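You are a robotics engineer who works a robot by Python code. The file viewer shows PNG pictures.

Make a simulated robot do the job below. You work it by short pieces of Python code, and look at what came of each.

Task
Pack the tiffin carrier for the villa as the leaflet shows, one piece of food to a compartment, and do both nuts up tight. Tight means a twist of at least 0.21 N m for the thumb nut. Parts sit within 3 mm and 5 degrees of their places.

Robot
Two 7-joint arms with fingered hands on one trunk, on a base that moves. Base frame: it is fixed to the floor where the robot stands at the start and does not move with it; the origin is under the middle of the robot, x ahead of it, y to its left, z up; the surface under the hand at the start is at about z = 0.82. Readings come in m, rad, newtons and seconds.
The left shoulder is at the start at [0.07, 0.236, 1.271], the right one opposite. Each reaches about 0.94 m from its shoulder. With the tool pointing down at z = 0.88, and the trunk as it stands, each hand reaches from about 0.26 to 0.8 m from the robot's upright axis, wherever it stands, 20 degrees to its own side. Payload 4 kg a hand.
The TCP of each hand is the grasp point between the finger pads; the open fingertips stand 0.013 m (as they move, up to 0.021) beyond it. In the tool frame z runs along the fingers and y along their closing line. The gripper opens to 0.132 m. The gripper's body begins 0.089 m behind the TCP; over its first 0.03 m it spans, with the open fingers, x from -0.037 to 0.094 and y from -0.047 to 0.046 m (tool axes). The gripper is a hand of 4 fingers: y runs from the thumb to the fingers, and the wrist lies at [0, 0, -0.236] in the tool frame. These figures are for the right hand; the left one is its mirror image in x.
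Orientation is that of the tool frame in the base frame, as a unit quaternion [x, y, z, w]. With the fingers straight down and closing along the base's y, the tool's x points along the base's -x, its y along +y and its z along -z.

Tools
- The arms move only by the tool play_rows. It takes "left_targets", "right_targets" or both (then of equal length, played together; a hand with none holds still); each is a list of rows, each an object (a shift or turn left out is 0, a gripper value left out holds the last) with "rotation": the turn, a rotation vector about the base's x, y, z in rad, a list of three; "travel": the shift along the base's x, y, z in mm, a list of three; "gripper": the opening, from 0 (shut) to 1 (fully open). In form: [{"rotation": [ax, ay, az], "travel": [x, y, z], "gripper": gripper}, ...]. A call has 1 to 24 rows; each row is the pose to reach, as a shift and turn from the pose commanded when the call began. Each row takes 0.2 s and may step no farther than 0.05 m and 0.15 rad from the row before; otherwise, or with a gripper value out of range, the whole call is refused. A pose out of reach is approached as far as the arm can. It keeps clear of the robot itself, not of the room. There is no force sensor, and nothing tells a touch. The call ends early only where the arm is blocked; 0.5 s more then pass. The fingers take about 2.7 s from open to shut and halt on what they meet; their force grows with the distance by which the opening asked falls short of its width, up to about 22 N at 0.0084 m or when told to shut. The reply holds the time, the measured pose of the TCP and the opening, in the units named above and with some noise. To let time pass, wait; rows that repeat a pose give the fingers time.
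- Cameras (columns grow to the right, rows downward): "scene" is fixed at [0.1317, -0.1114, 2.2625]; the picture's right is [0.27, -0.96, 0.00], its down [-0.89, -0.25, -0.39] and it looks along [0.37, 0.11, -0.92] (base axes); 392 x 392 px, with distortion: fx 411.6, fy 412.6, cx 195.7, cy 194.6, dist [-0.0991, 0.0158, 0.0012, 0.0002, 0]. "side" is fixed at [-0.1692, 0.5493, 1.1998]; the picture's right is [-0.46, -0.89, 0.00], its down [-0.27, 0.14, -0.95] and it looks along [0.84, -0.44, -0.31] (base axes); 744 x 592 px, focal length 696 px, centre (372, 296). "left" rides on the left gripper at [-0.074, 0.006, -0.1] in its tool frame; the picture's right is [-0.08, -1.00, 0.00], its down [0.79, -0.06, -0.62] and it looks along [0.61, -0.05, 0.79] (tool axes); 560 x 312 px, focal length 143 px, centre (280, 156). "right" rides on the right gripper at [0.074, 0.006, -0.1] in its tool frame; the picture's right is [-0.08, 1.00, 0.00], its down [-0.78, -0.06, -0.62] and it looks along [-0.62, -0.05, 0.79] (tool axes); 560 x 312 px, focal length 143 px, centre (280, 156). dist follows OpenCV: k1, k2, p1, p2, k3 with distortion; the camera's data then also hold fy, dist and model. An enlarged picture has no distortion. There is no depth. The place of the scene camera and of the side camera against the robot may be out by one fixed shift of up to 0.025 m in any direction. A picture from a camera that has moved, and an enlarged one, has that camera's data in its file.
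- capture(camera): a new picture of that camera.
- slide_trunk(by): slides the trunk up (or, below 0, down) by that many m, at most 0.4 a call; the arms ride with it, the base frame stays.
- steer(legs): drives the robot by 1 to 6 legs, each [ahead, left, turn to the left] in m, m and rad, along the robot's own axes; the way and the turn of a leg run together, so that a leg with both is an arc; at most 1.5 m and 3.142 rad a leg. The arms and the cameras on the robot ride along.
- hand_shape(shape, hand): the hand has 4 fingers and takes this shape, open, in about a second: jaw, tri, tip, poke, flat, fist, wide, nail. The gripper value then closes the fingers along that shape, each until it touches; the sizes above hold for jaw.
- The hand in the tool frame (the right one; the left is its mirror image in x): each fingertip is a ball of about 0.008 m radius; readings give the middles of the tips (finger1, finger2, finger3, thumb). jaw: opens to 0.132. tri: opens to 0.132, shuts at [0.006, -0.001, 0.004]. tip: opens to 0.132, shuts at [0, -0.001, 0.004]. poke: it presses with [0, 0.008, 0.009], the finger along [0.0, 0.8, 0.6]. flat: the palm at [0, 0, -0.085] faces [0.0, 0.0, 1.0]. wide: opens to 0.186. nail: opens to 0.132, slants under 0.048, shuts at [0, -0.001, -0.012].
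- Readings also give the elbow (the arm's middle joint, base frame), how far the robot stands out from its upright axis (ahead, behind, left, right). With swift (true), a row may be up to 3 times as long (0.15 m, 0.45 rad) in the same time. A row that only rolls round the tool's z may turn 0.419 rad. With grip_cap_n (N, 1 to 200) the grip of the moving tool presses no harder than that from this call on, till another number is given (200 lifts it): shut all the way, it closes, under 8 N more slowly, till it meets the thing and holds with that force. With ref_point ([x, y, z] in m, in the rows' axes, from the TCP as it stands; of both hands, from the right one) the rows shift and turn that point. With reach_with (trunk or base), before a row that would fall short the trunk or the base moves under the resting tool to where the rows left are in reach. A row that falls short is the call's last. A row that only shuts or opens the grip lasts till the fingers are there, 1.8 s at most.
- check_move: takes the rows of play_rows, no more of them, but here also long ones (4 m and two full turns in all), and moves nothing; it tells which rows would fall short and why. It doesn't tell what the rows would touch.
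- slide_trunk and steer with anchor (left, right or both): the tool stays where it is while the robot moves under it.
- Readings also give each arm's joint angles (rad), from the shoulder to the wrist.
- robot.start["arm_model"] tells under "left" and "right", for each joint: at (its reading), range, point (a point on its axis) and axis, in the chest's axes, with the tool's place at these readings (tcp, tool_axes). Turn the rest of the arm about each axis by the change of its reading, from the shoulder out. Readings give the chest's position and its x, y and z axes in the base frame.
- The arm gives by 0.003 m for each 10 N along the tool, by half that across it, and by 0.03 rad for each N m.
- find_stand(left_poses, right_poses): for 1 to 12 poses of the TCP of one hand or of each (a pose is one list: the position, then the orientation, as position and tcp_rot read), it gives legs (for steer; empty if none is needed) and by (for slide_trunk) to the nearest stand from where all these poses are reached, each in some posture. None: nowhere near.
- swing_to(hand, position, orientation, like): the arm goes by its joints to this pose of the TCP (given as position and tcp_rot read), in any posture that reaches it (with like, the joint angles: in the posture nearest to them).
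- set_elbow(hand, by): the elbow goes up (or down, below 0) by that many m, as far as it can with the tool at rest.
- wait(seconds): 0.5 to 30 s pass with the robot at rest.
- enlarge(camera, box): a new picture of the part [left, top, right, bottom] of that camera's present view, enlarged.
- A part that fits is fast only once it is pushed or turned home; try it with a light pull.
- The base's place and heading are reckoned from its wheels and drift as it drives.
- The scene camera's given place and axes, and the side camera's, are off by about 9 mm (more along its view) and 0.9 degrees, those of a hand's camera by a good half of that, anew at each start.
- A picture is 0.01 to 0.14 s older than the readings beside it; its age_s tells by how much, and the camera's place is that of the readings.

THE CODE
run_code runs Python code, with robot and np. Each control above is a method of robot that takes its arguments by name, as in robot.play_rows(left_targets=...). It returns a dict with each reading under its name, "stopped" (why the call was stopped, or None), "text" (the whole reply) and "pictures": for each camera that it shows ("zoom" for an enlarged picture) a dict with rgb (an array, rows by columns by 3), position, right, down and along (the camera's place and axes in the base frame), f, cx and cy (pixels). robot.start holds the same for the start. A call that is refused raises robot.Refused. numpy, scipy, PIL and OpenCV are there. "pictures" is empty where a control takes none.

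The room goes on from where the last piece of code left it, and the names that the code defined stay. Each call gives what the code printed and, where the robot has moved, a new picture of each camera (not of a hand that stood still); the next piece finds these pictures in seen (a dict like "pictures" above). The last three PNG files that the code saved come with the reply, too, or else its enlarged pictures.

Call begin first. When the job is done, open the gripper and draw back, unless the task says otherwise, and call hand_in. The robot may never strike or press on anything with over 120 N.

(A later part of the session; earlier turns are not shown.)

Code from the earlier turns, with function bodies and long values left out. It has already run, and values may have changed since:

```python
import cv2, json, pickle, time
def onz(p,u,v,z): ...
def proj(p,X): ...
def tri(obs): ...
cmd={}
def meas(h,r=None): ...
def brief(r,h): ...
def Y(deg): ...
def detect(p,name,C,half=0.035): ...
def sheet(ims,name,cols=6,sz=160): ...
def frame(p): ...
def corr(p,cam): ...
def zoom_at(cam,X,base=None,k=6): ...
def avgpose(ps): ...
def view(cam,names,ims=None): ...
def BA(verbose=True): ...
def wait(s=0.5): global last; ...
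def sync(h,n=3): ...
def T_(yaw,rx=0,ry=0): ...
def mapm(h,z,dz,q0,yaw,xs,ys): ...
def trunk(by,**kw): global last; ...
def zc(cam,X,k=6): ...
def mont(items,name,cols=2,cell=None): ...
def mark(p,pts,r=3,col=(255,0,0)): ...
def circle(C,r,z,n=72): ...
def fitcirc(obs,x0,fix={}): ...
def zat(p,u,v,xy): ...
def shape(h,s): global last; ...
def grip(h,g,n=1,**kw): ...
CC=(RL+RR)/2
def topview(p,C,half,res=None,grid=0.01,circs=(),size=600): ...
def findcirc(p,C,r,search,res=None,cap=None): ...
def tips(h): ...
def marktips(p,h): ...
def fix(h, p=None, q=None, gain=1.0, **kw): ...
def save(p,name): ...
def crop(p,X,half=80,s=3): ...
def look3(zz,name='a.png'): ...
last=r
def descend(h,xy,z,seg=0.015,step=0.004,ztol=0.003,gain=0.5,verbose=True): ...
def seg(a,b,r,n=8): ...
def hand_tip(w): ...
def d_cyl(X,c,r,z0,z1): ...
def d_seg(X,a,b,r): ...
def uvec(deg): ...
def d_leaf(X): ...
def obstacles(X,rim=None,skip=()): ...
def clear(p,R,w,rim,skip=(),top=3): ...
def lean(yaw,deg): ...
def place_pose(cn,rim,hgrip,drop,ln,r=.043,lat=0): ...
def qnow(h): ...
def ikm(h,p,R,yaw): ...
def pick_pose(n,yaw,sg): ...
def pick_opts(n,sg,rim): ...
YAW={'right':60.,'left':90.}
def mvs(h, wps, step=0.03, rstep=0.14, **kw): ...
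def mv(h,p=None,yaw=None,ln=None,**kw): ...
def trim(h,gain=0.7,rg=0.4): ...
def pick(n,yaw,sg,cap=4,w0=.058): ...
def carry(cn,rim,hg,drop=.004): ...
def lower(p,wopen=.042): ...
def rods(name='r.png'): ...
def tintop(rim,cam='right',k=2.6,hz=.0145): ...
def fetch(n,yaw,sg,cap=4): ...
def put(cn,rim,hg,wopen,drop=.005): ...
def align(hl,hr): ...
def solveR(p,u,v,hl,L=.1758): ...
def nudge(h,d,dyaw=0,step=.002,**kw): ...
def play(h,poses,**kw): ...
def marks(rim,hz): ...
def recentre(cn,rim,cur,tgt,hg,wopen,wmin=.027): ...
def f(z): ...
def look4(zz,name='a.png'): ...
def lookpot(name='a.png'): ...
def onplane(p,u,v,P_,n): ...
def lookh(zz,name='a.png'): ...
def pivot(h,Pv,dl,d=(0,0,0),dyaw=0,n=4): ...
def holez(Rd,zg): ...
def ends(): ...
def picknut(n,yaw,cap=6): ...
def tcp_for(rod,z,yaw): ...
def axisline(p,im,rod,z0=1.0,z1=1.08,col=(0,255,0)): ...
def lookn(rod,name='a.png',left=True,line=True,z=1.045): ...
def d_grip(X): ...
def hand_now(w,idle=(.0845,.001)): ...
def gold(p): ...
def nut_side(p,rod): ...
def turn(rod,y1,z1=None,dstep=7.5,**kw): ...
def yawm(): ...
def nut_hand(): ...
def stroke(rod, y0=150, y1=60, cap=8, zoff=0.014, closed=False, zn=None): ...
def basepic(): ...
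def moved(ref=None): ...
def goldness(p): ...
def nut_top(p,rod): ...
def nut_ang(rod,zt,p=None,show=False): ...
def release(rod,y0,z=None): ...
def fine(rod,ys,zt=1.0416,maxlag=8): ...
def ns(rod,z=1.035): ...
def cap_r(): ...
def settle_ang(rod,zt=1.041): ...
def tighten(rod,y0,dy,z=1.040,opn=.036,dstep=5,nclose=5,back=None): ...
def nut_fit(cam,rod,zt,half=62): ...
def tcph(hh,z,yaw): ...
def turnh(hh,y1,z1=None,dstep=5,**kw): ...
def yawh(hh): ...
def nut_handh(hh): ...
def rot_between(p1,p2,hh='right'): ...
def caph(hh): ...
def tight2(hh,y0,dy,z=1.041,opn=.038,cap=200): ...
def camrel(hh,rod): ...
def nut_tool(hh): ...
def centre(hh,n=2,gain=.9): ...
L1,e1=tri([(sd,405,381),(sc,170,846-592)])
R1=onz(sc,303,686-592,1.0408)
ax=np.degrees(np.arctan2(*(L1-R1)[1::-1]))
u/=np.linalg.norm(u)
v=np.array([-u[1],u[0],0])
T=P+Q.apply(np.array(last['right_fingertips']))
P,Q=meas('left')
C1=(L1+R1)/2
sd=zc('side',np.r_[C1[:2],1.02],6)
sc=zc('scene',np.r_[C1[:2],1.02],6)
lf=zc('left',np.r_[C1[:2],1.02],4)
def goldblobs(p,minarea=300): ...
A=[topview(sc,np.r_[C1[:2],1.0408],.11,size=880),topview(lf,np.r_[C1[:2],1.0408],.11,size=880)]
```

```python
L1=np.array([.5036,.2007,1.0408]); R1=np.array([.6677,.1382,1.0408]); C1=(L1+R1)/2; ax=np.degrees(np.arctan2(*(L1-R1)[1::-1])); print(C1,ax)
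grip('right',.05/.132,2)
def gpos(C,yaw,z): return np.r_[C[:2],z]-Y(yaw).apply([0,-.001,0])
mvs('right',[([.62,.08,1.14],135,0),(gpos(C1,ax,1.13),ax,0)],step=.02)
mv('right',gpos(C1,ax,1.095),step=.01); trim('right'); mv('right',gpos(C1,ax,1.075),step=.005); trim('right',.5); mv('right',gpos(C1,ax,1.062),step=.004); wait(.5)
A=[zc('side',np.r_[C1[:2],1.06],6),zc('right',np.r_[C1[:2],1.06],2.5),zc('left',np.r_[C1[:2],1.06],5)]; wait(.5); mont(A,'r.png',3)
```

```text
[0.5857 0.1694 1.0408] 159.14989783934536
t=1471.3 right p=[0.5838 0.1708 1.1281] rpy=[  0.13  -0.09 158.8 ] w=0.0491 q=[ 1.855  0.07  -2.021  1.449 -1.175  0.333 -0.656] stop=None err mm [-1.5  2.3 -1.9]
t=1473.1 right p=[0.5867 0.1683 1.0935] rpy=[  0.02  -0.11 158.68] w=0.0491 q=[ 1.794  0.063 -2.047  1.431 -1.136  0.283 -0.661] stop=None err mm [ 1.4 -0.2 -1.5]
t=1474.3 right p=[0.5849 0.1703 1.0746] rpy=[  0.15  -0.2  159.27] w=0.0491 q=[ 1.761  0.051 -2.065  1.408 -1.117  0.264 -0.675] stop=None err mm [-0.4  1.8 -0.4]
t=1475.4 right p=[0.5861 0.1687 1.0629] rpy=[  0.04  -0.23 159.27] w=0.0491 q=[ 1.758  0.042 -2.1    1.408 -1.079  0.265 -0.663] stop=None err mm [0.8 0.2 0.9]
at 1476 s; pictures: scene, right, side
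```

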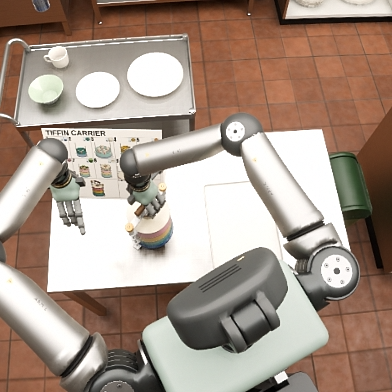

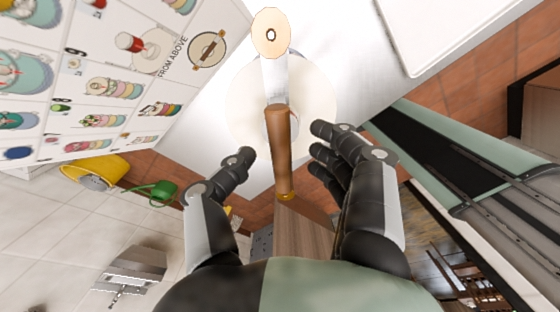

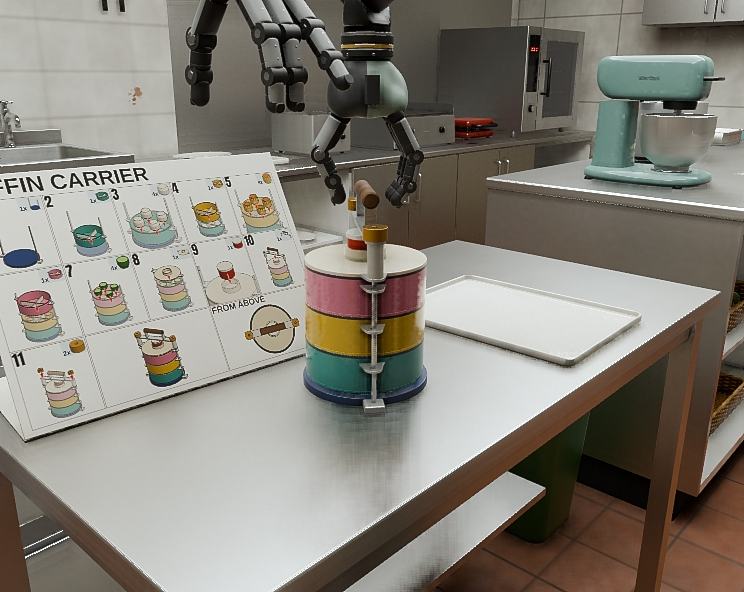

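```python
nudge('right',[0,0,2],verbose=False)
BP=np.r_[C1[:2],.84]; REF=basepic()
def moved2(ref,pts):
    q=basepic(); g=lambda p: cv2.cvtColor(np.asarray(p['rgb']).astype('uint8'),cv2.COLOR_RGB2GRAY).astype('float32'); out=[]
    for X in pts:
        u,v=proj(ref,X)[0].astype(int); A_=g(ref)[v-40:v+40,u-40:u+40]; B=g(q)[v-80:v+80,u-80:u+80]
        m=cv2.matchTemplate(B,A_,cv2.TM_CCOEFF_NORMED); j,i=np.unravel_index(np.argmax(m),m.shape); out.append((int(i-40),int(j-40),round(float(m.max()),2)))
    return out
PT=[np.r_[L1[:2],.835],np.r_[L1[:2],.875]]
grip('right',0,3,grip_cap_n=6); wait(.5); print(last['right_grip_width'],last['right_fingertips'],moved2(REF,PT))
grip('right',0,3,grip_cap_n=12); wait(.5); print(last['right_grip_width'],last['right_fingertips'],moved2(REF,PT))
grip('right',0,3,grip_cap_n=20); wait(.5); print(last['right_grip_width'],last['right_fingertips'],moved2(REF,PT),brief(last,'right'))
A=[zc('side',np.r_[C1[:2],1.06],6),zc('right',np.r_[C1[:2],1.06],2.5)]; wait(.5); mont(A,'s.png',2)
```

```text
0.0068 [[0.0227, 0.0094, 0.0065], [0.0006, 0.0091, 0.0051], [-0.0233, 0.0084, 0.0044], [0.0004, -0.0099, 0.0021]] [(0, 0, 0.99), (0, 1, 0.97)]
SHORT t=1481.0 right p=[0.5854 0.1686 1.0781] rpy=[ -0.09  -0.13 159.15] w=0.0058 q=[ 1.78   0.045 -2.087  1.412 -1.096  0.283 -0.663] stop=None err [0.0001 0.0001 0.0141]
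Traceback (most recent call last):
  File "code161", line 11, in <module>
    grip('right',0,3,grip_cap_n=12); wait(.5); print(last['right_grip_width'],last['right_fingertips'],moved2(REF,PT))
    ~~~~^^^^^^^^^^^^^^^^^^^^^^^^^^^
  File "code22", line 28, in grip
    r=play(h,[(cmd[h][0],cmd[h][1],g)]*n,verbose=False,**kw); return r
  File "code56", line 11, in play
    return _play(h,poses,**kw)
  File "code16", line 12, in play
    print('SHORT',brief(r,h),'err',p-cmd[h][0]); resync(r,[h]); raise Short(r['stopped'])
                                                                ^^^^^^^^^^^^^^^^^^^^^^^^^
Short: None
at 1481 s; pictures: scene, right, side, 3479_zoom.png, 3483_zoom.png
```

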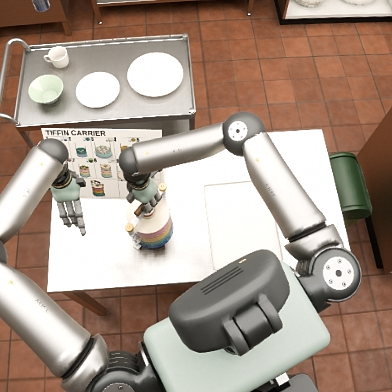

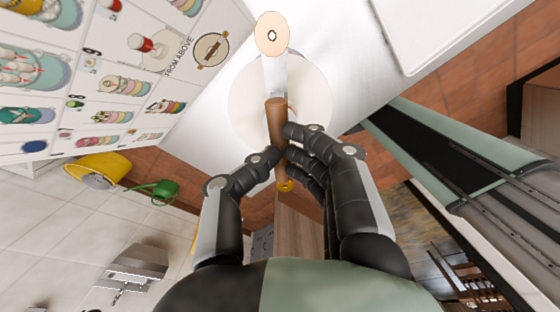

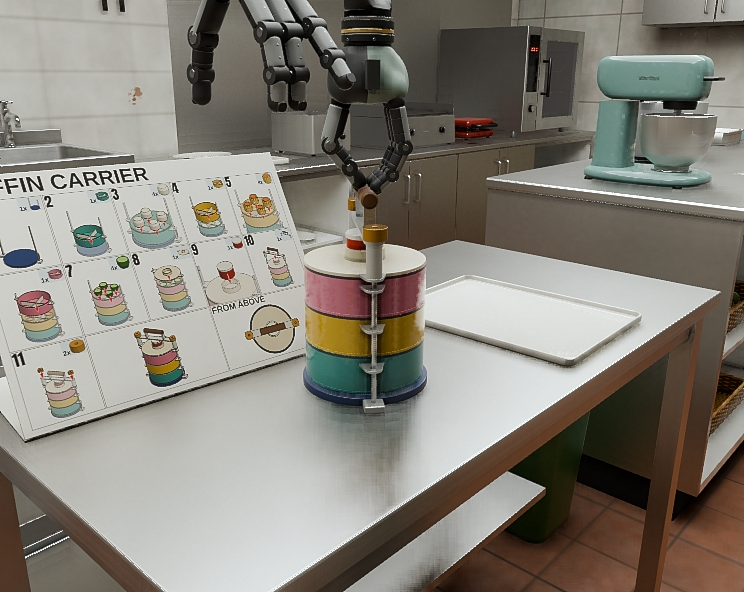

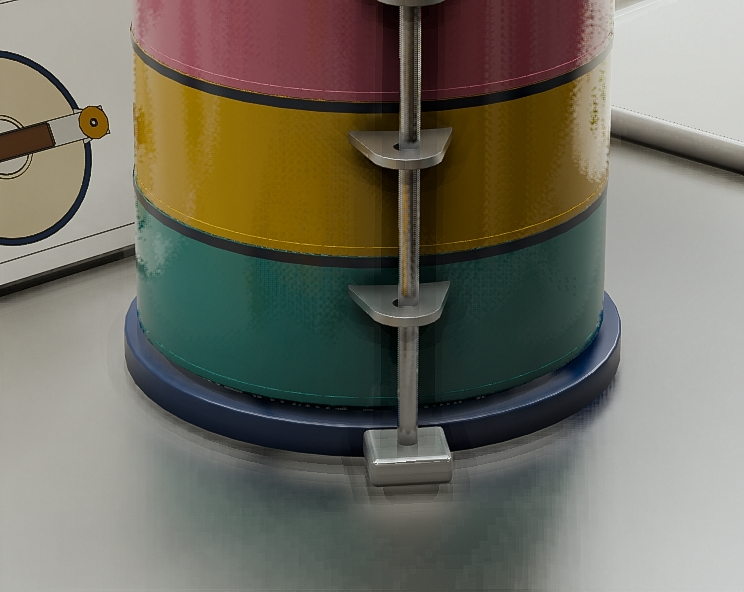

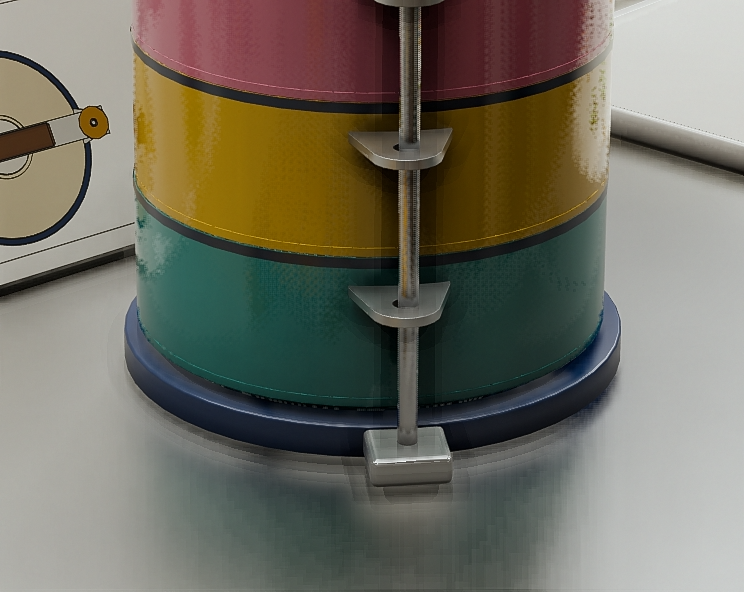

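```python
wait(.5); print(last['text'])
X=np.r_[C1[:2],1.0634]; p=zc('side',X,6); P,Q=meas('right'); T=P+Q.apply(np.array(last['right_fingertips']))
u=(R1-L1); u/=np.linalg.norm(u)
im=mark(p,list(T)+[X-.047*u,X,X+.047*u],r=5)
mont([im,zc('right',X,2.5)],'t1.png',2)
```

```text
time: 1481.5
left_position: [0.4979, 0.3413, 1.1803]
left_tcp_rot: [0.825, -0.565, 0.002, 0.001]
left_grip_width: 0.1187
left_shape: tri
left_fingertips: [[-0.0227, 0.0671, 0.0054], [-0.0003, 0.0672, 0.0062], [0.023, 0.1018, -0.0124], [-0.0005, -0.0692, 0.0037]]
left_joint angles: [2.011, 0.445, -2.166, 1.499, -1.199, 0.422, -0.922]
left_elbow: [0.2145, 0.3154, 1.569]
right_position: [0.5857, 0.1688, 1.0774]
right_tcp_rot: [0.984, -0.181, -0.001, -0.001]
right_grip_width: 0.0059
right_shape: jaw
right_fingertips: [[0.023, 0.0092, 0.005], [0.0006, 0.0091, 0.0051], [-0.0238, 0.0094, 0.0056], [0.0001, -0.0096, 0.0009]]
right_joint angles: [1.78, 0.045, -2.087, 1.414, -1.096, 0.281, -0.661]
right_elbow: [0.6388, -0.0927, 1.5036]
trunk travel left (down, up): [-0.926, 0.014]
robot x, y, heading: [0.1782, -0.2027, 0.736]
stands out: [0.679, 0.288, 0.446, 0.307]
chest position: [0.1837, -0.1997, 1.4477]
chest axes: [[0.7426, 0.6697, -0.0025], [-0.6697, 0.7426, -0.0004], [0.0016, 0.002, 1.0]]
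at 1481 s; pictures: scene, side, t1.png
```

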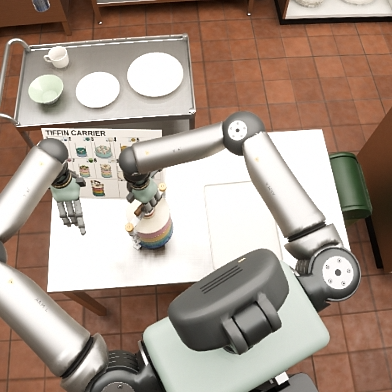

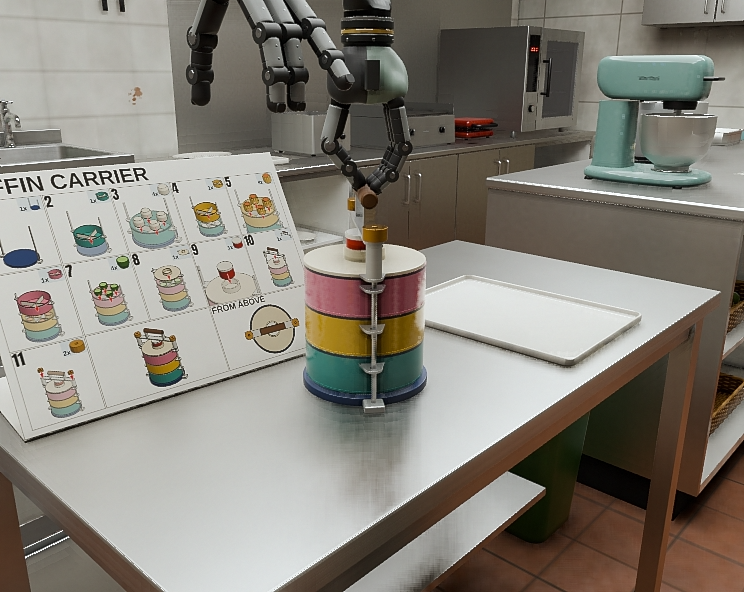

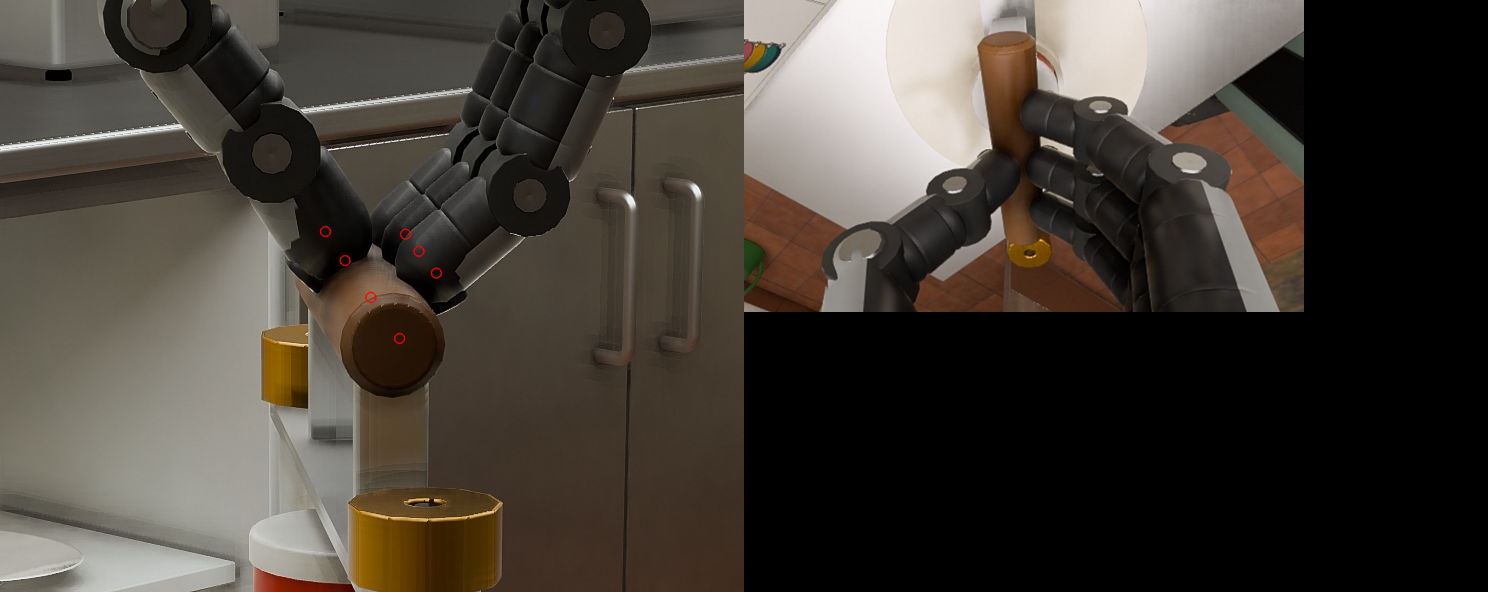

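```python
cmd['right']=(gpos(C1,ax,1.064),Y(ax)); YAW['right']=ax
mv('right',gpos(C1,ax,1.080),step=.002,tol=.03); print(last['right_fingertips'])
mv('right',gpos(C1,ax,1.090),step=.002,tol=.03); print(last['right_fingertips'],moved2(REF,PT))
grip('right',.05/.132,2); wait(.5); print(brief(last,'right'),moved2(REF,PT))
p=zc('side',X-[0,0,.04],6)
im=mark(p,[X-.047*u,X,X+.047*u],r=5)
mont([im,zc('left',X-[0,0,.03],6)],'t2.png',2)
```

```text
t=1483.6 right p=[0.587  0.1689 1.0883] rpy=[  0.04  -0.23 159.27] w=0.0 q=[ 1.803  0.056 -2.073  1.435 -1.11   0.291 -0.656] stop=None err mm [1.7 0.4 8.3]
[[0.0224, 0.0036, 0.0048], [-0.0007, 0.0053, 0.0066], [-0.0231, 0.0039, 0.0056], [0.0004, -0.0085, 0.0049]]
t=1485.1 right p=[0.5866 0.168  1.0966] rpy=[ -0.07  -0.25 159.27] w=0.0 q=[ 1.817  0.059 -2.063  1.44  -1.122  0.302 -0.656] stop=None err mm [ 1.3 -0.5  6.6]
[[0.0232, -0.0037, 0.0028], [-0.0007, 0.0073, 0.0054], [-0.0232, -0.0033, 0.0026], [0.0003, -0.0042, 0.0022]] [(-1, 0, 0.99), (-1, 0, 0.97)]
SHORT t=1486.4 right p=[0.5863 0.1684 1.0967] rpy=[ -0.07  -0.25 159.38] w=0.0493 q=[ 1.817  0.058 -2.063  1.438 -1.122  0.302 -0.656] stop=None err [ 0.001  -0.0001  0.0067]
Traceback (most recent call last):
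  File "code163", line 4, in <module>
    grip('right',.05/.132,2); wait(.5); print(brief(last,'right'),moved2(REF,PT))
    ~~~~^^^^^^^^^^^^^^^^^^^^
  File "code22", line 28, in grip
    r=play(h,[(cmd[h][0],cmd[h][1],g)]*n,verbose=False,**kw); return r
  File "code56", line 11, in play
    return _play(h,poses,**kw)
  File "code16", line 12, in play
    print('SHORT',brief(r,h),'err',p-cmd[h][0]); resync(r,[h]); raise Short(r['stopped'])
                                                                ^^^^^^^^^^^^^^^^^^^^^^^^^
Short: None
at 1486 s; pictures: scene, right, side, 3495_zoom.png
```

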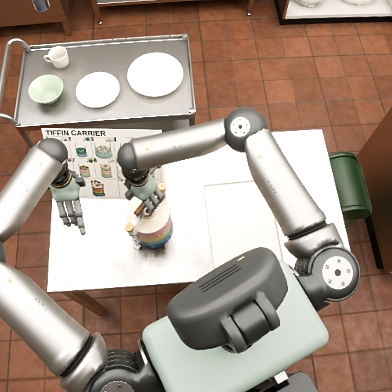

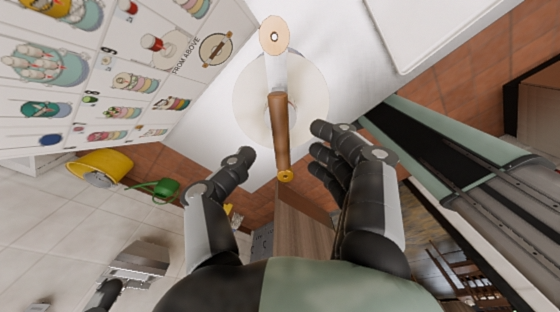

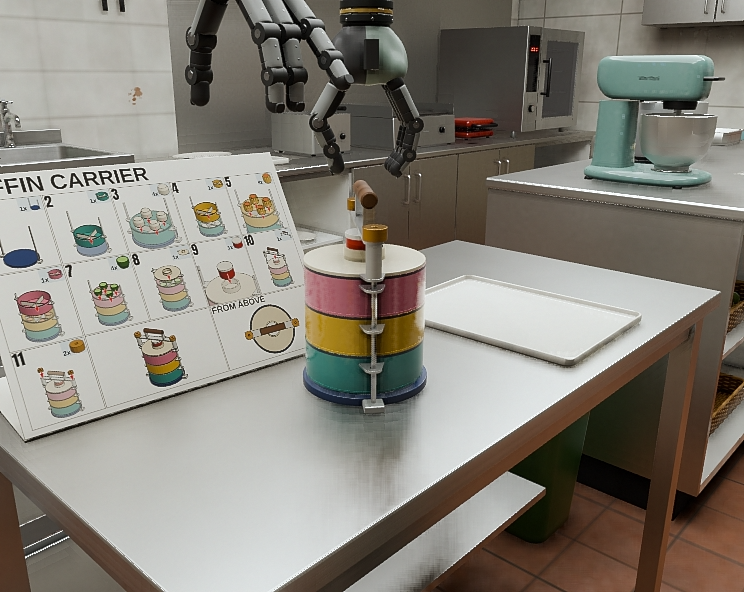

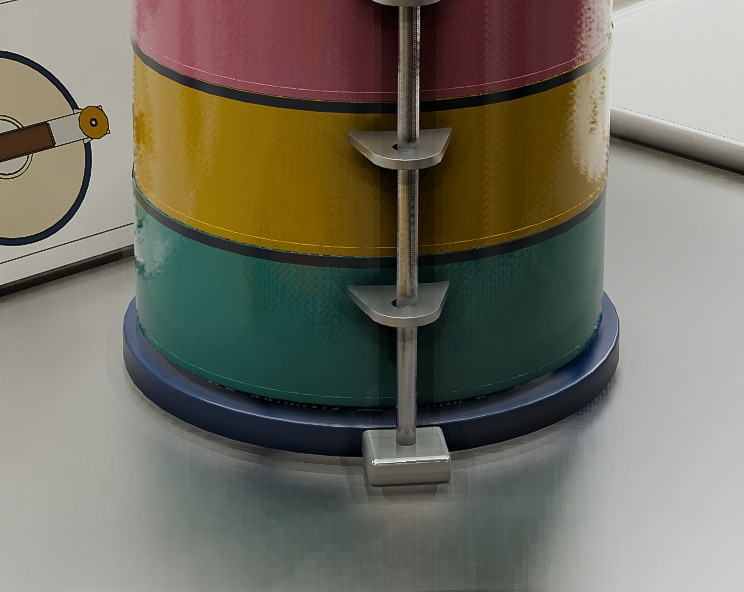

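```python
p=zc('side',X-[0,0,.04],6); B0=[mark(p,[X-.047*u,X,X+.047*u],r=5)]
C2=C1+np.r_[.0008*uvec(62)[:2],0]
mv('right',gpos(C2,ax,1.07),step=.006); mv('right',gpos(C2,ax,1.047),step=.004); wait(.5)
p=zc('side',X-[0,0,.02],6); P,Q=meas('right'); T=P+Q.apply(np.array(last['right_fingertips']))
B0.append(mark(p,list(T)+[X],r=5)); wait(.5)
mont(B0,'t3.png',2)
```

```text
t=1487.9 right p=[0.5849 0.17   1.0709] rpy=[ -0.09  -0.13 159.38] w=0.0493 q=[ 1.77   0.044 -2.086  1.41  -1.096  0.271 -0.665] stop=None err mm [-0.8  0.8  0.9]
t=1489.5 right p=[0.5854 0.1693 1.0474] rpy=[ -0.07  -0.25 159.38] w=0.0493 q=[ 1.726  0.033 -2.105  1.384 -1.072  0.244 -0.674] stop=None err mm [-0.3  0.1  0.4]
at 1490 s; pictures: scene, right, side, t3.png
```

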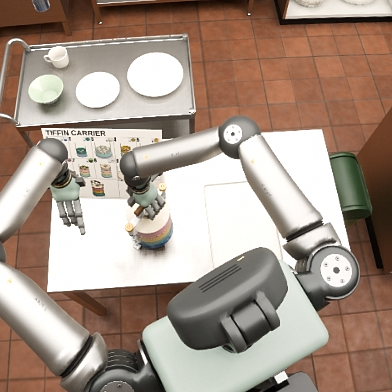

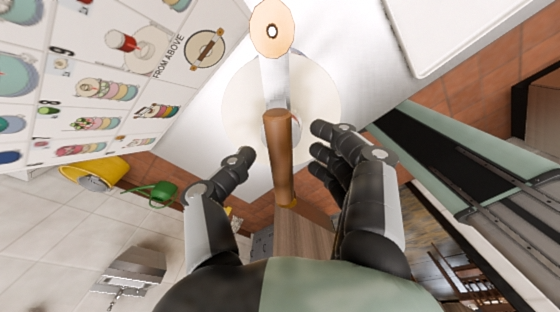

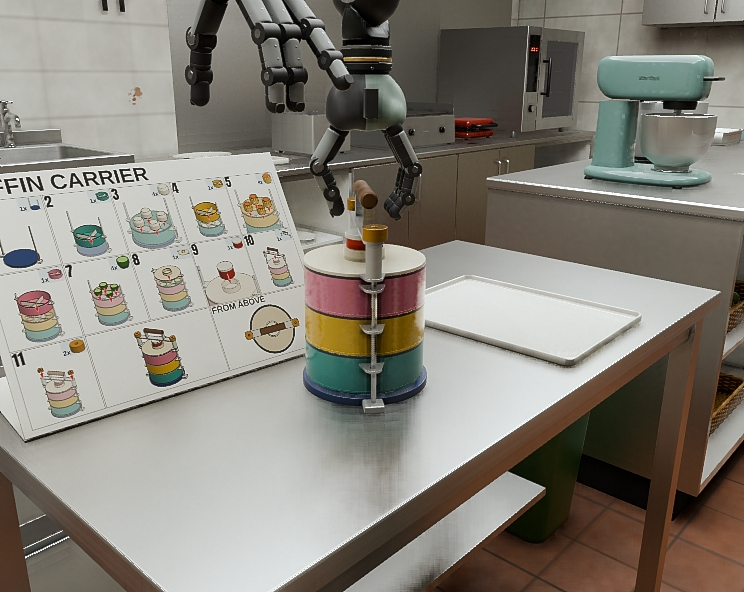

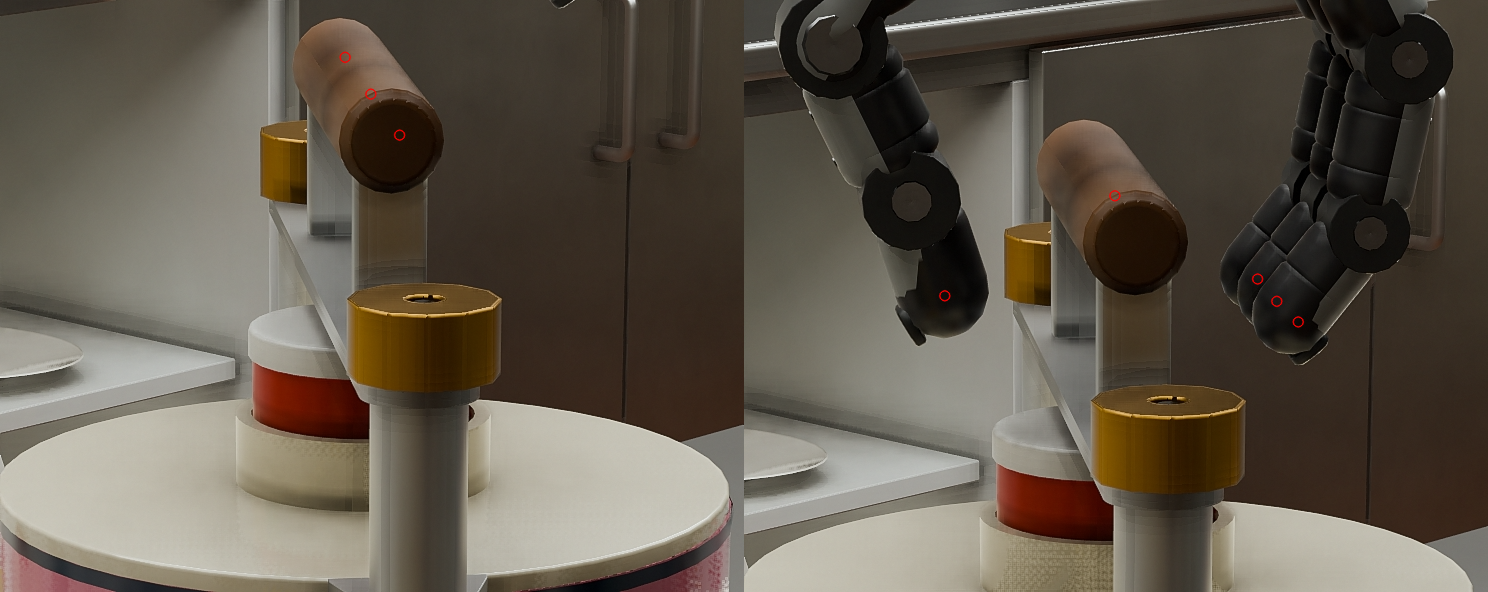

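```python
REF=basepic()
for w in (.03,.02,.012):
    play('right',[(cmd['right'][0],cmd['right'][1],w/.132)]*2,verbose=False,tol=.02,grip_cap_n=8); wait(.5); print(w,brief(last,'right'),last['right_fingertips'],moved2(REF,PT))
p=zc('side',X-[0,0,.02],6); wait(.5); mont([p,zc('right',X,2.5)],'t4.png',2)
```

```text
0.03 t=1492.5 right p=[0.5853 0.1694 1.0474] rpy=[ -0.07  -0.25 159.38] w=0.0306 q=[ 1.726  0.033 -2.105  1.384 -1.072  0.244 -0.674] stop=None [[0.0233, 0.0232, 0.0053], [0.0003, 0.0227, 0.005], [-0.0228, 0.0234, 0.0039], [-0.0004, -0.0244, 0.0034]] [(0, 0, 1.0), (0, 0, 1.0)]
0.02 t=1494.3 right p=[0.5853 0.1694 1.0474] rpy=[ -0.07  -0.25 159.38] w=0.0192 q=[ 1.726  0.033 -2.105  1.384 -1.072  0.244 -0.674] stop=None [[0.0229, 0.0178, 0.0061], [-0.0003, 0.0177, 0.0046], [-0.0231, 0.018, 0.0065], [0.0007, -0.0185, 0.0033]] [(0, 0, 1.0), (0, 0, 1.0)]
0.012 t=1496.0 right p=[0.5853 0.1694 1.0474] rpy=[ -0.07  -0.25 159.38] w=0.0123 q=[ 1.726  0.033 -2.105  1.384 -1.072  0.244 -0.674] stop=None [[0.0224, 0.0137, 0.0053], [-0.0005, 0.0142, 0.0062], [-0.0235, 0.014, 0.0049], [0.0001, -0.016, 0.0041]] [(0, 0, 1.0), (0, 0, 1.0)]
at 1496 s; pictures: scene, right, side, t4.png
```

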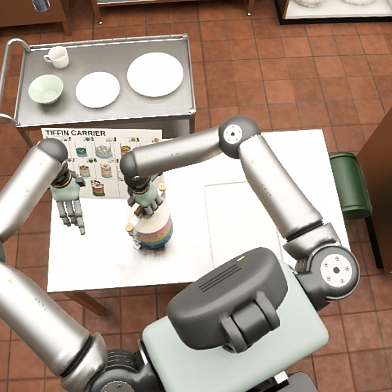

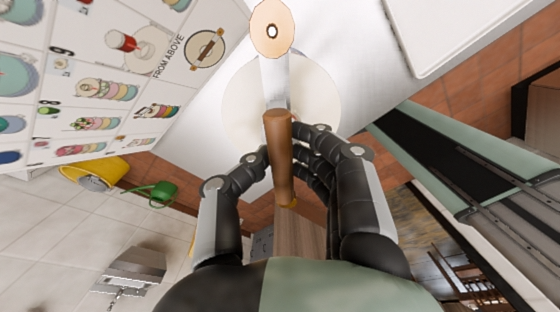

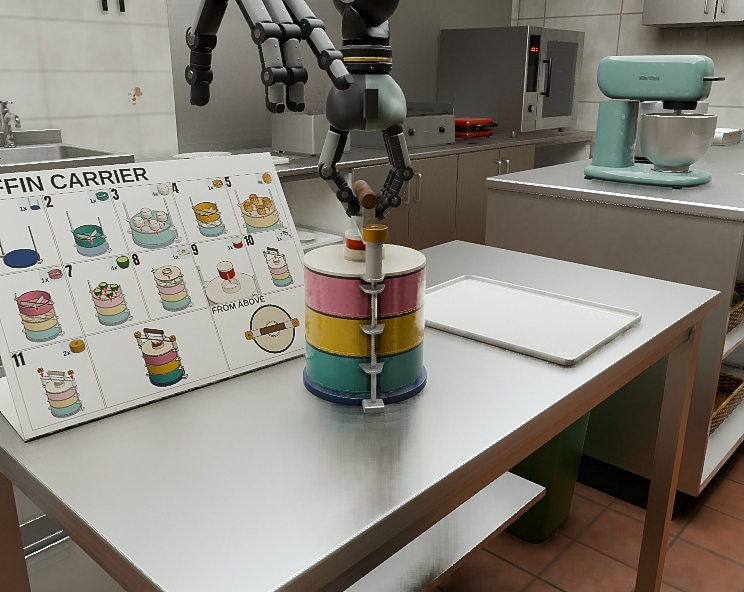

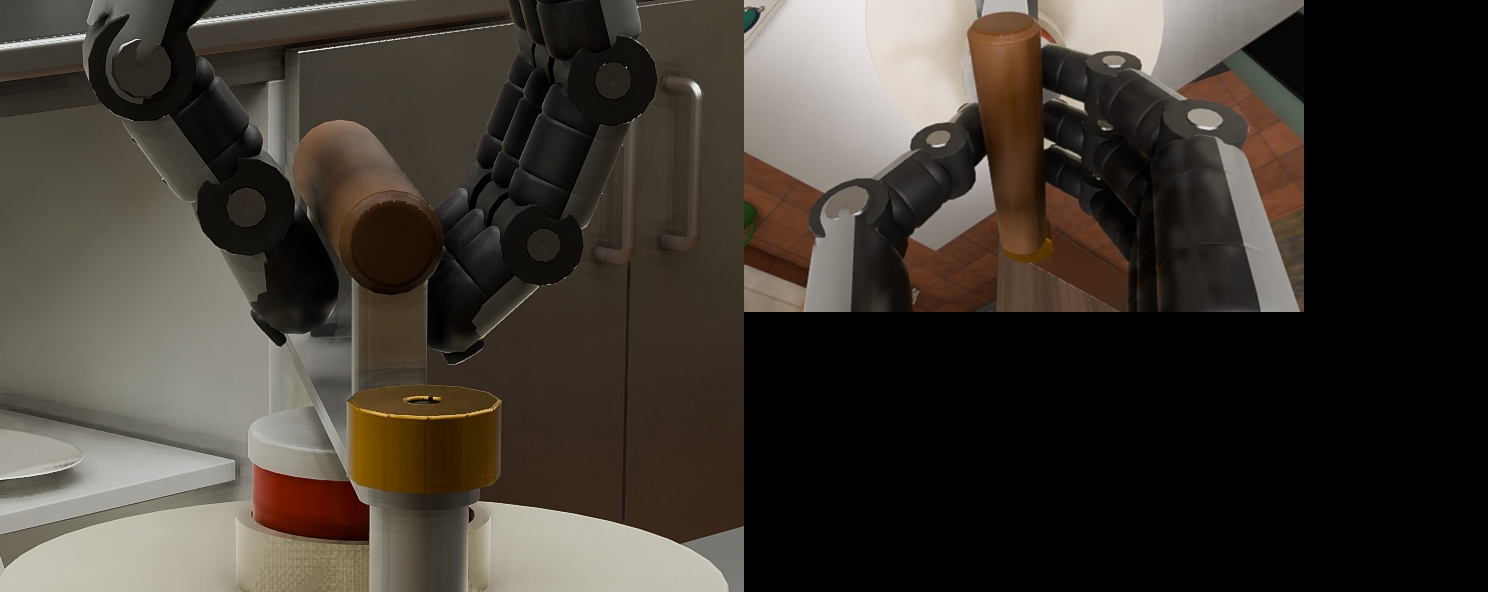

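```python
play('right',[(cmd['right'][0],cmd['right'][1],0)]*3,verbose=False,tol=.02,grip_cap_n=8); wait(.5); print(brief(last,'right'),last['right_fingertips'],moved2(REF,PT))
play('right',[(cmd['right'][0],cmd['right'][1],0)]*3,verbose=False,tol=.02,grip_cap_n=200); wait(.5); print(brief(last,'right'),last['right_fingertips'],moved2(REF,PT))
for i in range(8):
    nudge('right',[0,0,2],step=.001,tol=.02,verbose=False); wait(.5); m_=moved2(REF,PT); print(round(cmd['right'][0][2],4),meas('right')[0],last['right_fingertips'][1::2],m_)
    if m_[0][1]<-10 or abs(m_[0][0])>10: break
p=zc('side',X-[0,0,.02],6); b=basepic(); wait(.5); mont([p,b],'t5.png',2)
```

```text
t=1498.5 right p=[0.5857 0.1726 1.0466] rpy=[  0.15  -0.2  159.15] w=0.0002 q=[ 1.724  0.031 -2.107  1.381 -1.072  0.244 -0.674] stop=None [[0.023, 0.0045, 0.0039], [-0.0005, 0.0046, 0.0047], [-0.023, 0.0025, 0.0035], [-0.0004, -0.006, 0.003]] [(0, 0, 0.99), (0, 1, 0.97)]
t=1501.1 right p=[0.5858 0.1711 1.0465] rpy=[ -1.17   0.01 158.8 ] w=0.0002 q=[ 1.724  0.045 -2.101  1.407 -1.061  0.215 -0.654] stop=None [[0.0231, 0.0042, 0.004], [-0.0001, 0.0082, 0.0072], [-0.023, 0.0025, 0.0035], [-0.0003, 0.0038, -0.0032]] [(23, 9, 0.69), (40, -19, 0.24)]
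1.049 [0.585  0.1702 1.0501] [[-0.0003, 0.0091, 0.0069], [0.0007, 0.0052, -0.0028]] [(27, 38, 0.61), (-37, -22, 0.27)]
at 1504 s; pictures: scene, right, side, t5.png
```

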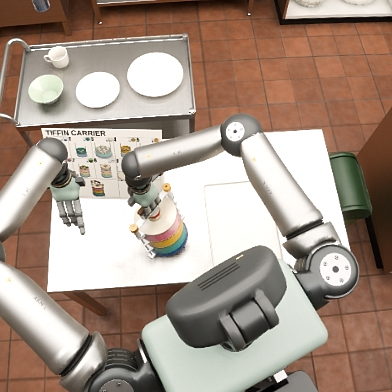

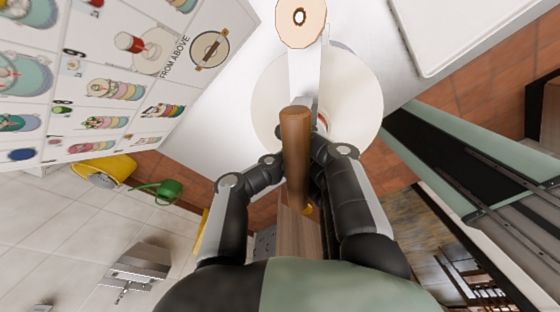

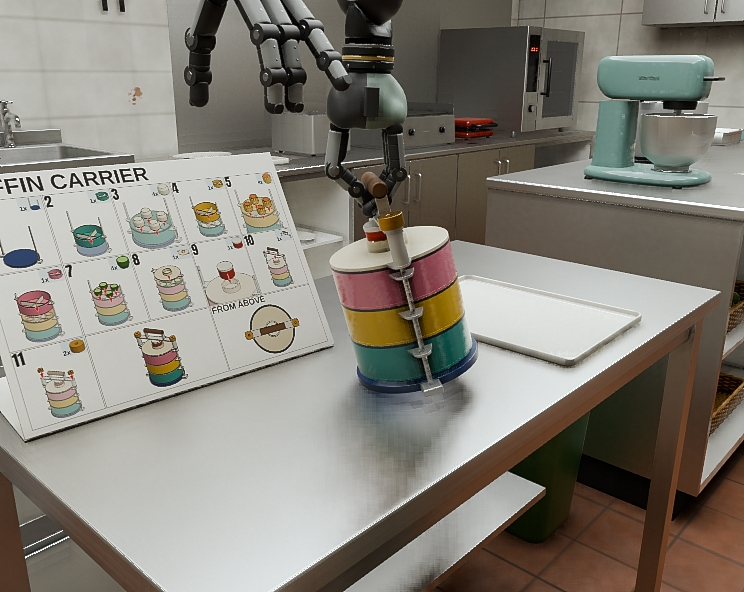

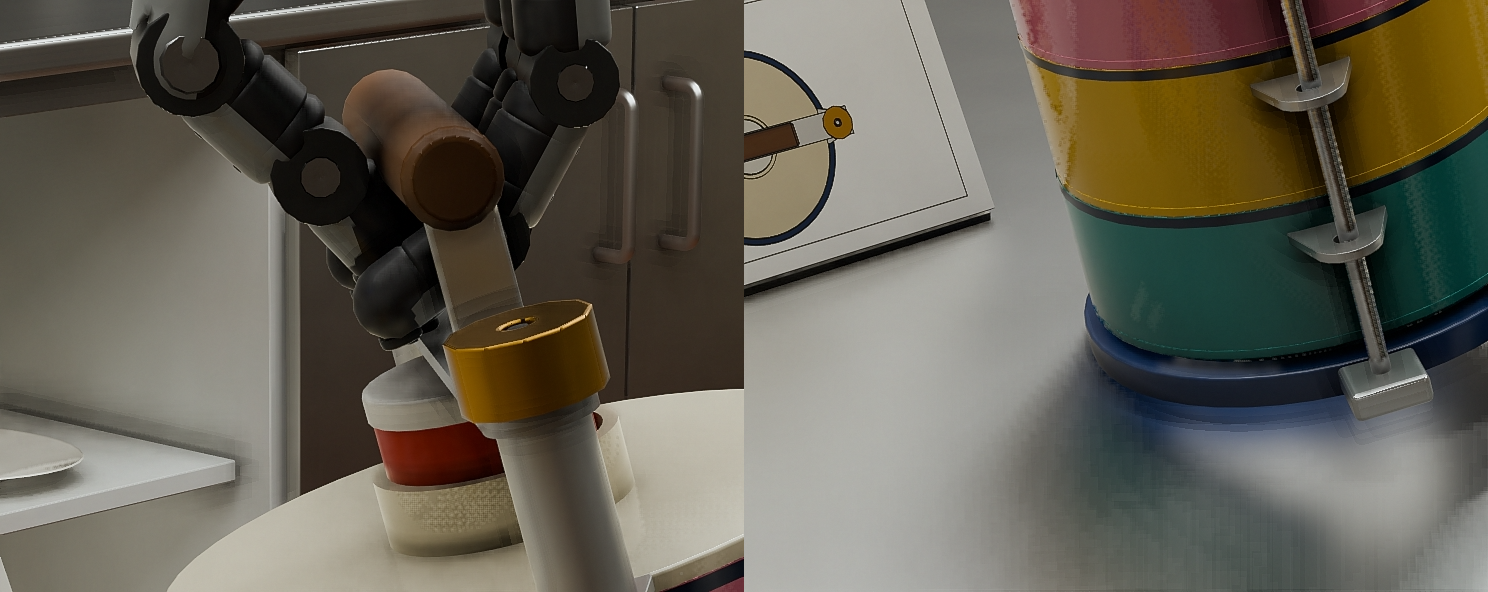

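```python
mv('right',cmd['right'][0]+[0,0,.026],step=.002,tol=.02); wait(.5)
ims=[robot.capture(camera='side')['pictures']['side']['rgb'][100:450,280:520]]
for cap in (18,14,11):
    play('right',[(cmd['right'][0],cmd['right'][1],0)]*2,verbose=False,tol=.02,grip_cap_n=cap); wait(1.0); print(cap,brief(last,'right'),last['right_fingertips'])
    ims.append(robot.capture(camera='side')['pictures']['side']['rgb'][100:450,280:520])
p=zc('side',X+[0,0,.01],6); wait(.5); mont([np.hstack(ims),p],'t6.png',2)
```

```text
t=1509.2 right p=[0.5856 0.171  1.075 ] rpy=[ -2.39  -0.33 158.67] w=0.0002 q=[ 1.775  0.08  -2.063  1.473 -1.084  0.209 -0.628] stop=None err mm [-0.1  1.8  0. ]
18 t=1511.9 right p=[0.586  0.1707 1.0742] rpy=[ -1.64   0.04 158.8 ] w=0.0002 q=[ 1.773  0.068 -2.068  1.457 -1.093  0.225 -0.635] stop=None [[0.0224, 0.0038, 0.0043], [0.0001, 0.0076, 0.0069], [-0.0227, 0.0049, 0.0041], [0.0, 0.0031, -0.003]]
14 t=1513.9 right p=[0.5861 0.1713 1.0743] rpy=[ -0.43  -0.2  158.8 ] w=0.0002 q=[ 1.772  0.056 -2.072  1.429 -1.103  0.255 -0.651] stop=None [[0.0231, 0.0049, 0.005], [0.0, 0.0071, 0.0083], [-0.0229, 0.0056, 0.0049], [0.0001, 0.0008, -0.0001]]
11 t=1516.0 right p=[0.586  0.1702 1.073 ] rpy=[ -0.02   0.11 158.91] w=0.0002 q=[ 1.773  0.049 -2.073  1.424 -1.11   0.262 -0.651] stop=None [[0.0233, 0.0086, 0.0072], [0.0006, 0.0075, 0.0076], [-0.0231, 0.0065, 0.0056], [-0.0006, -0.0092, 0.0059]]
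at 1517 s; pictures: scene, right, side, t6.png
```

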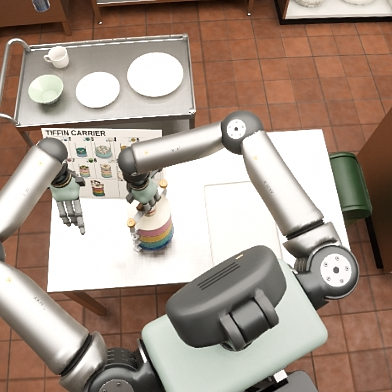

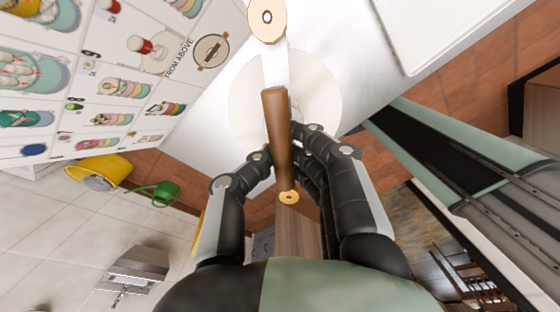

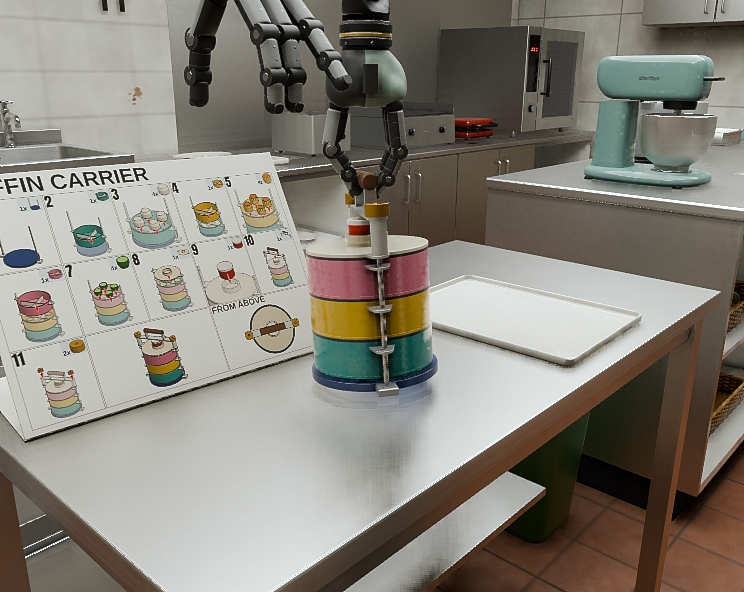

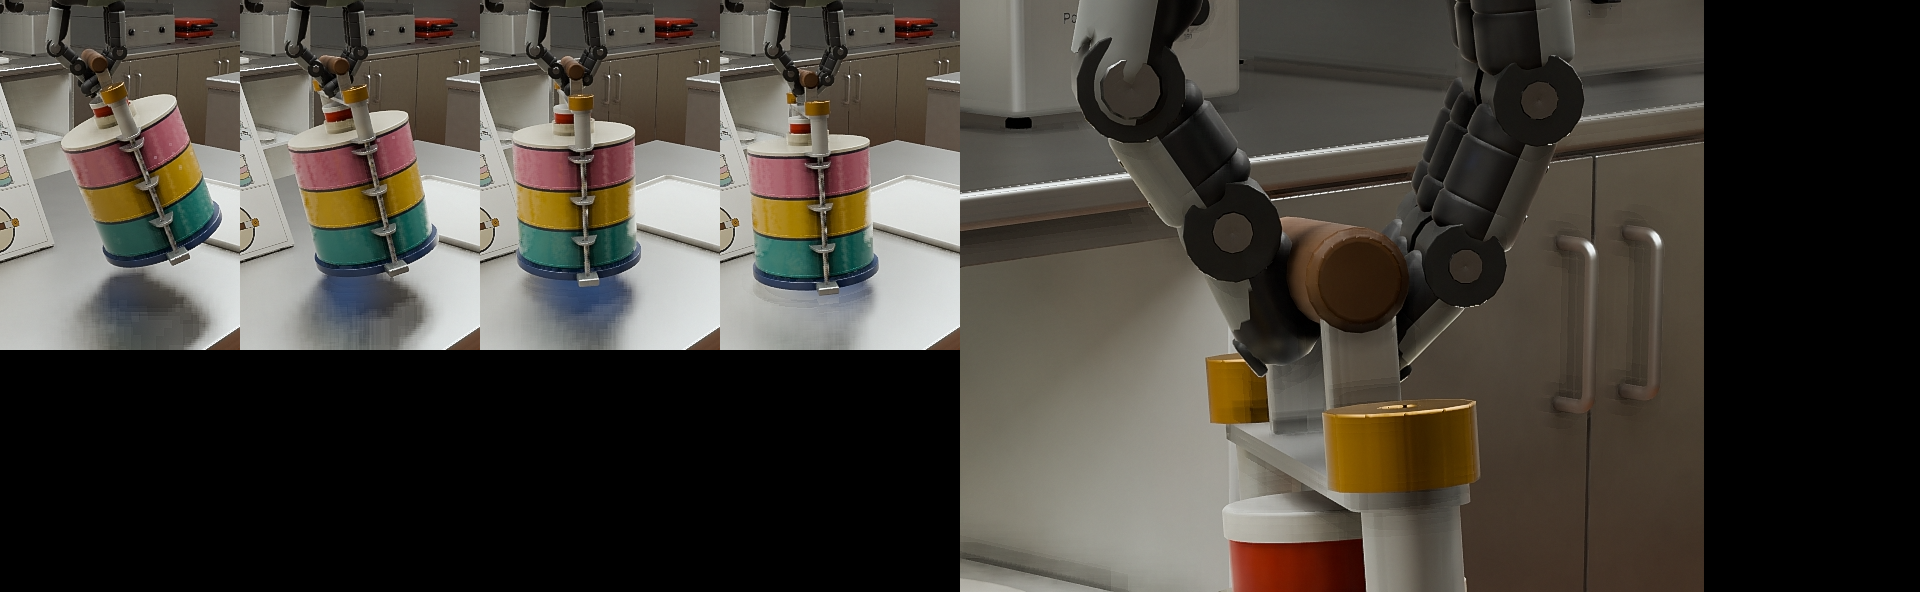

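```python
wait(2.0); print(brief(last,'right'),last['right_fingertips'])
s1=robot.capture(camera='side')['pictures']['side']['rgb'][100:450,280:520]
wait(.5); s2=robot.capture(camera='side')['pictures']['side']['rgb'][100:450,280:520]
print(np.abs(np.asarray(s1,float)-np.asarray(s2,float)).mean())
lf=zc('left',np.r_[C1[:2],.95],3.5); sd=zc('side',np.r_[C1[:2],.95],2.2); sc=zc('scene',np.r_[C1[:2],1.0],5)
wait(.5); mont([sd,crop(lf,np.r_[C1[:2],.95],150,2),sc],'t7.png',3)
```

```text
t=1521.1 right p=[0.5857 0.1707 1.0727] rpy=[ -0.02   0.11 158.91] w=0.0002 q=[ 1.772  0.049 -2.073  1.424 -1.108  0.26  -0.651] stop=None [[0.0223, 0.008, 0.0068], [0.0002, 0.0062, 0.0079], [-0.0234, 0.0042, 0.0059], [0.0001, -0.0082, 0.0047]]
4.011793650793651
at 1523 s; pictures: scene, side
```

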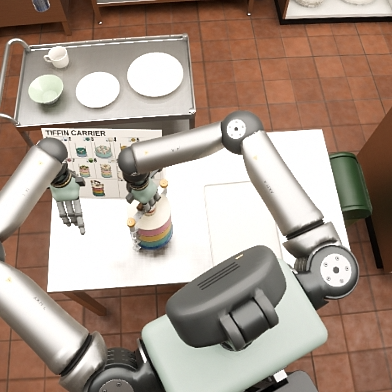

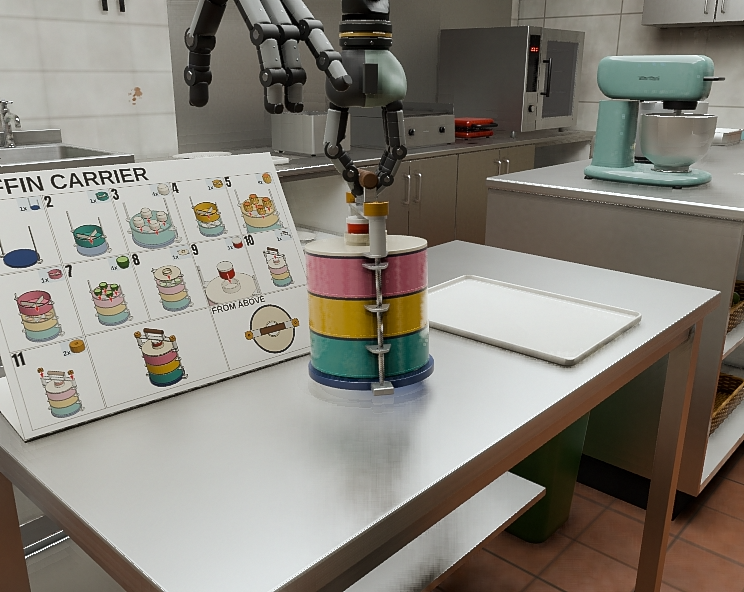

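```python
z=cmd['right'][0][2]
mvs('right',[(gpos(CC,111.2,z),111.2,3)],step=.0018,rstep=.03,tol=.02); wait(1.5); print(last['right_fingertips'])
A=[zc('side',np.r_[CC[:2],.96],2.2),zc('scene',np.r_[CC[:2],1.0],5),zc('left',np.r_[CC[:2],.97],3)]
wait(.5); mont(A,'t8.png',3)
```

```text
t=1531.9 right p=[0.6006 0.1236 1.0824] rpy=[  0.19   2.77 111.29] w=0.0002 q=[ 1.754  0.161 -2.007  1.532 -1.216  0.202  0.154] stop=None err mm [ 0.3 -0.2  7.4]
[[0.0232, 0.0012, 0.0038], [0.0001, 0.0076, 0.0073], [-0.0231, -0.0007, 0.0013], [0.0002, -0.0028, 0.0019]]
at 1535 s; pictures: scene, right, side
```

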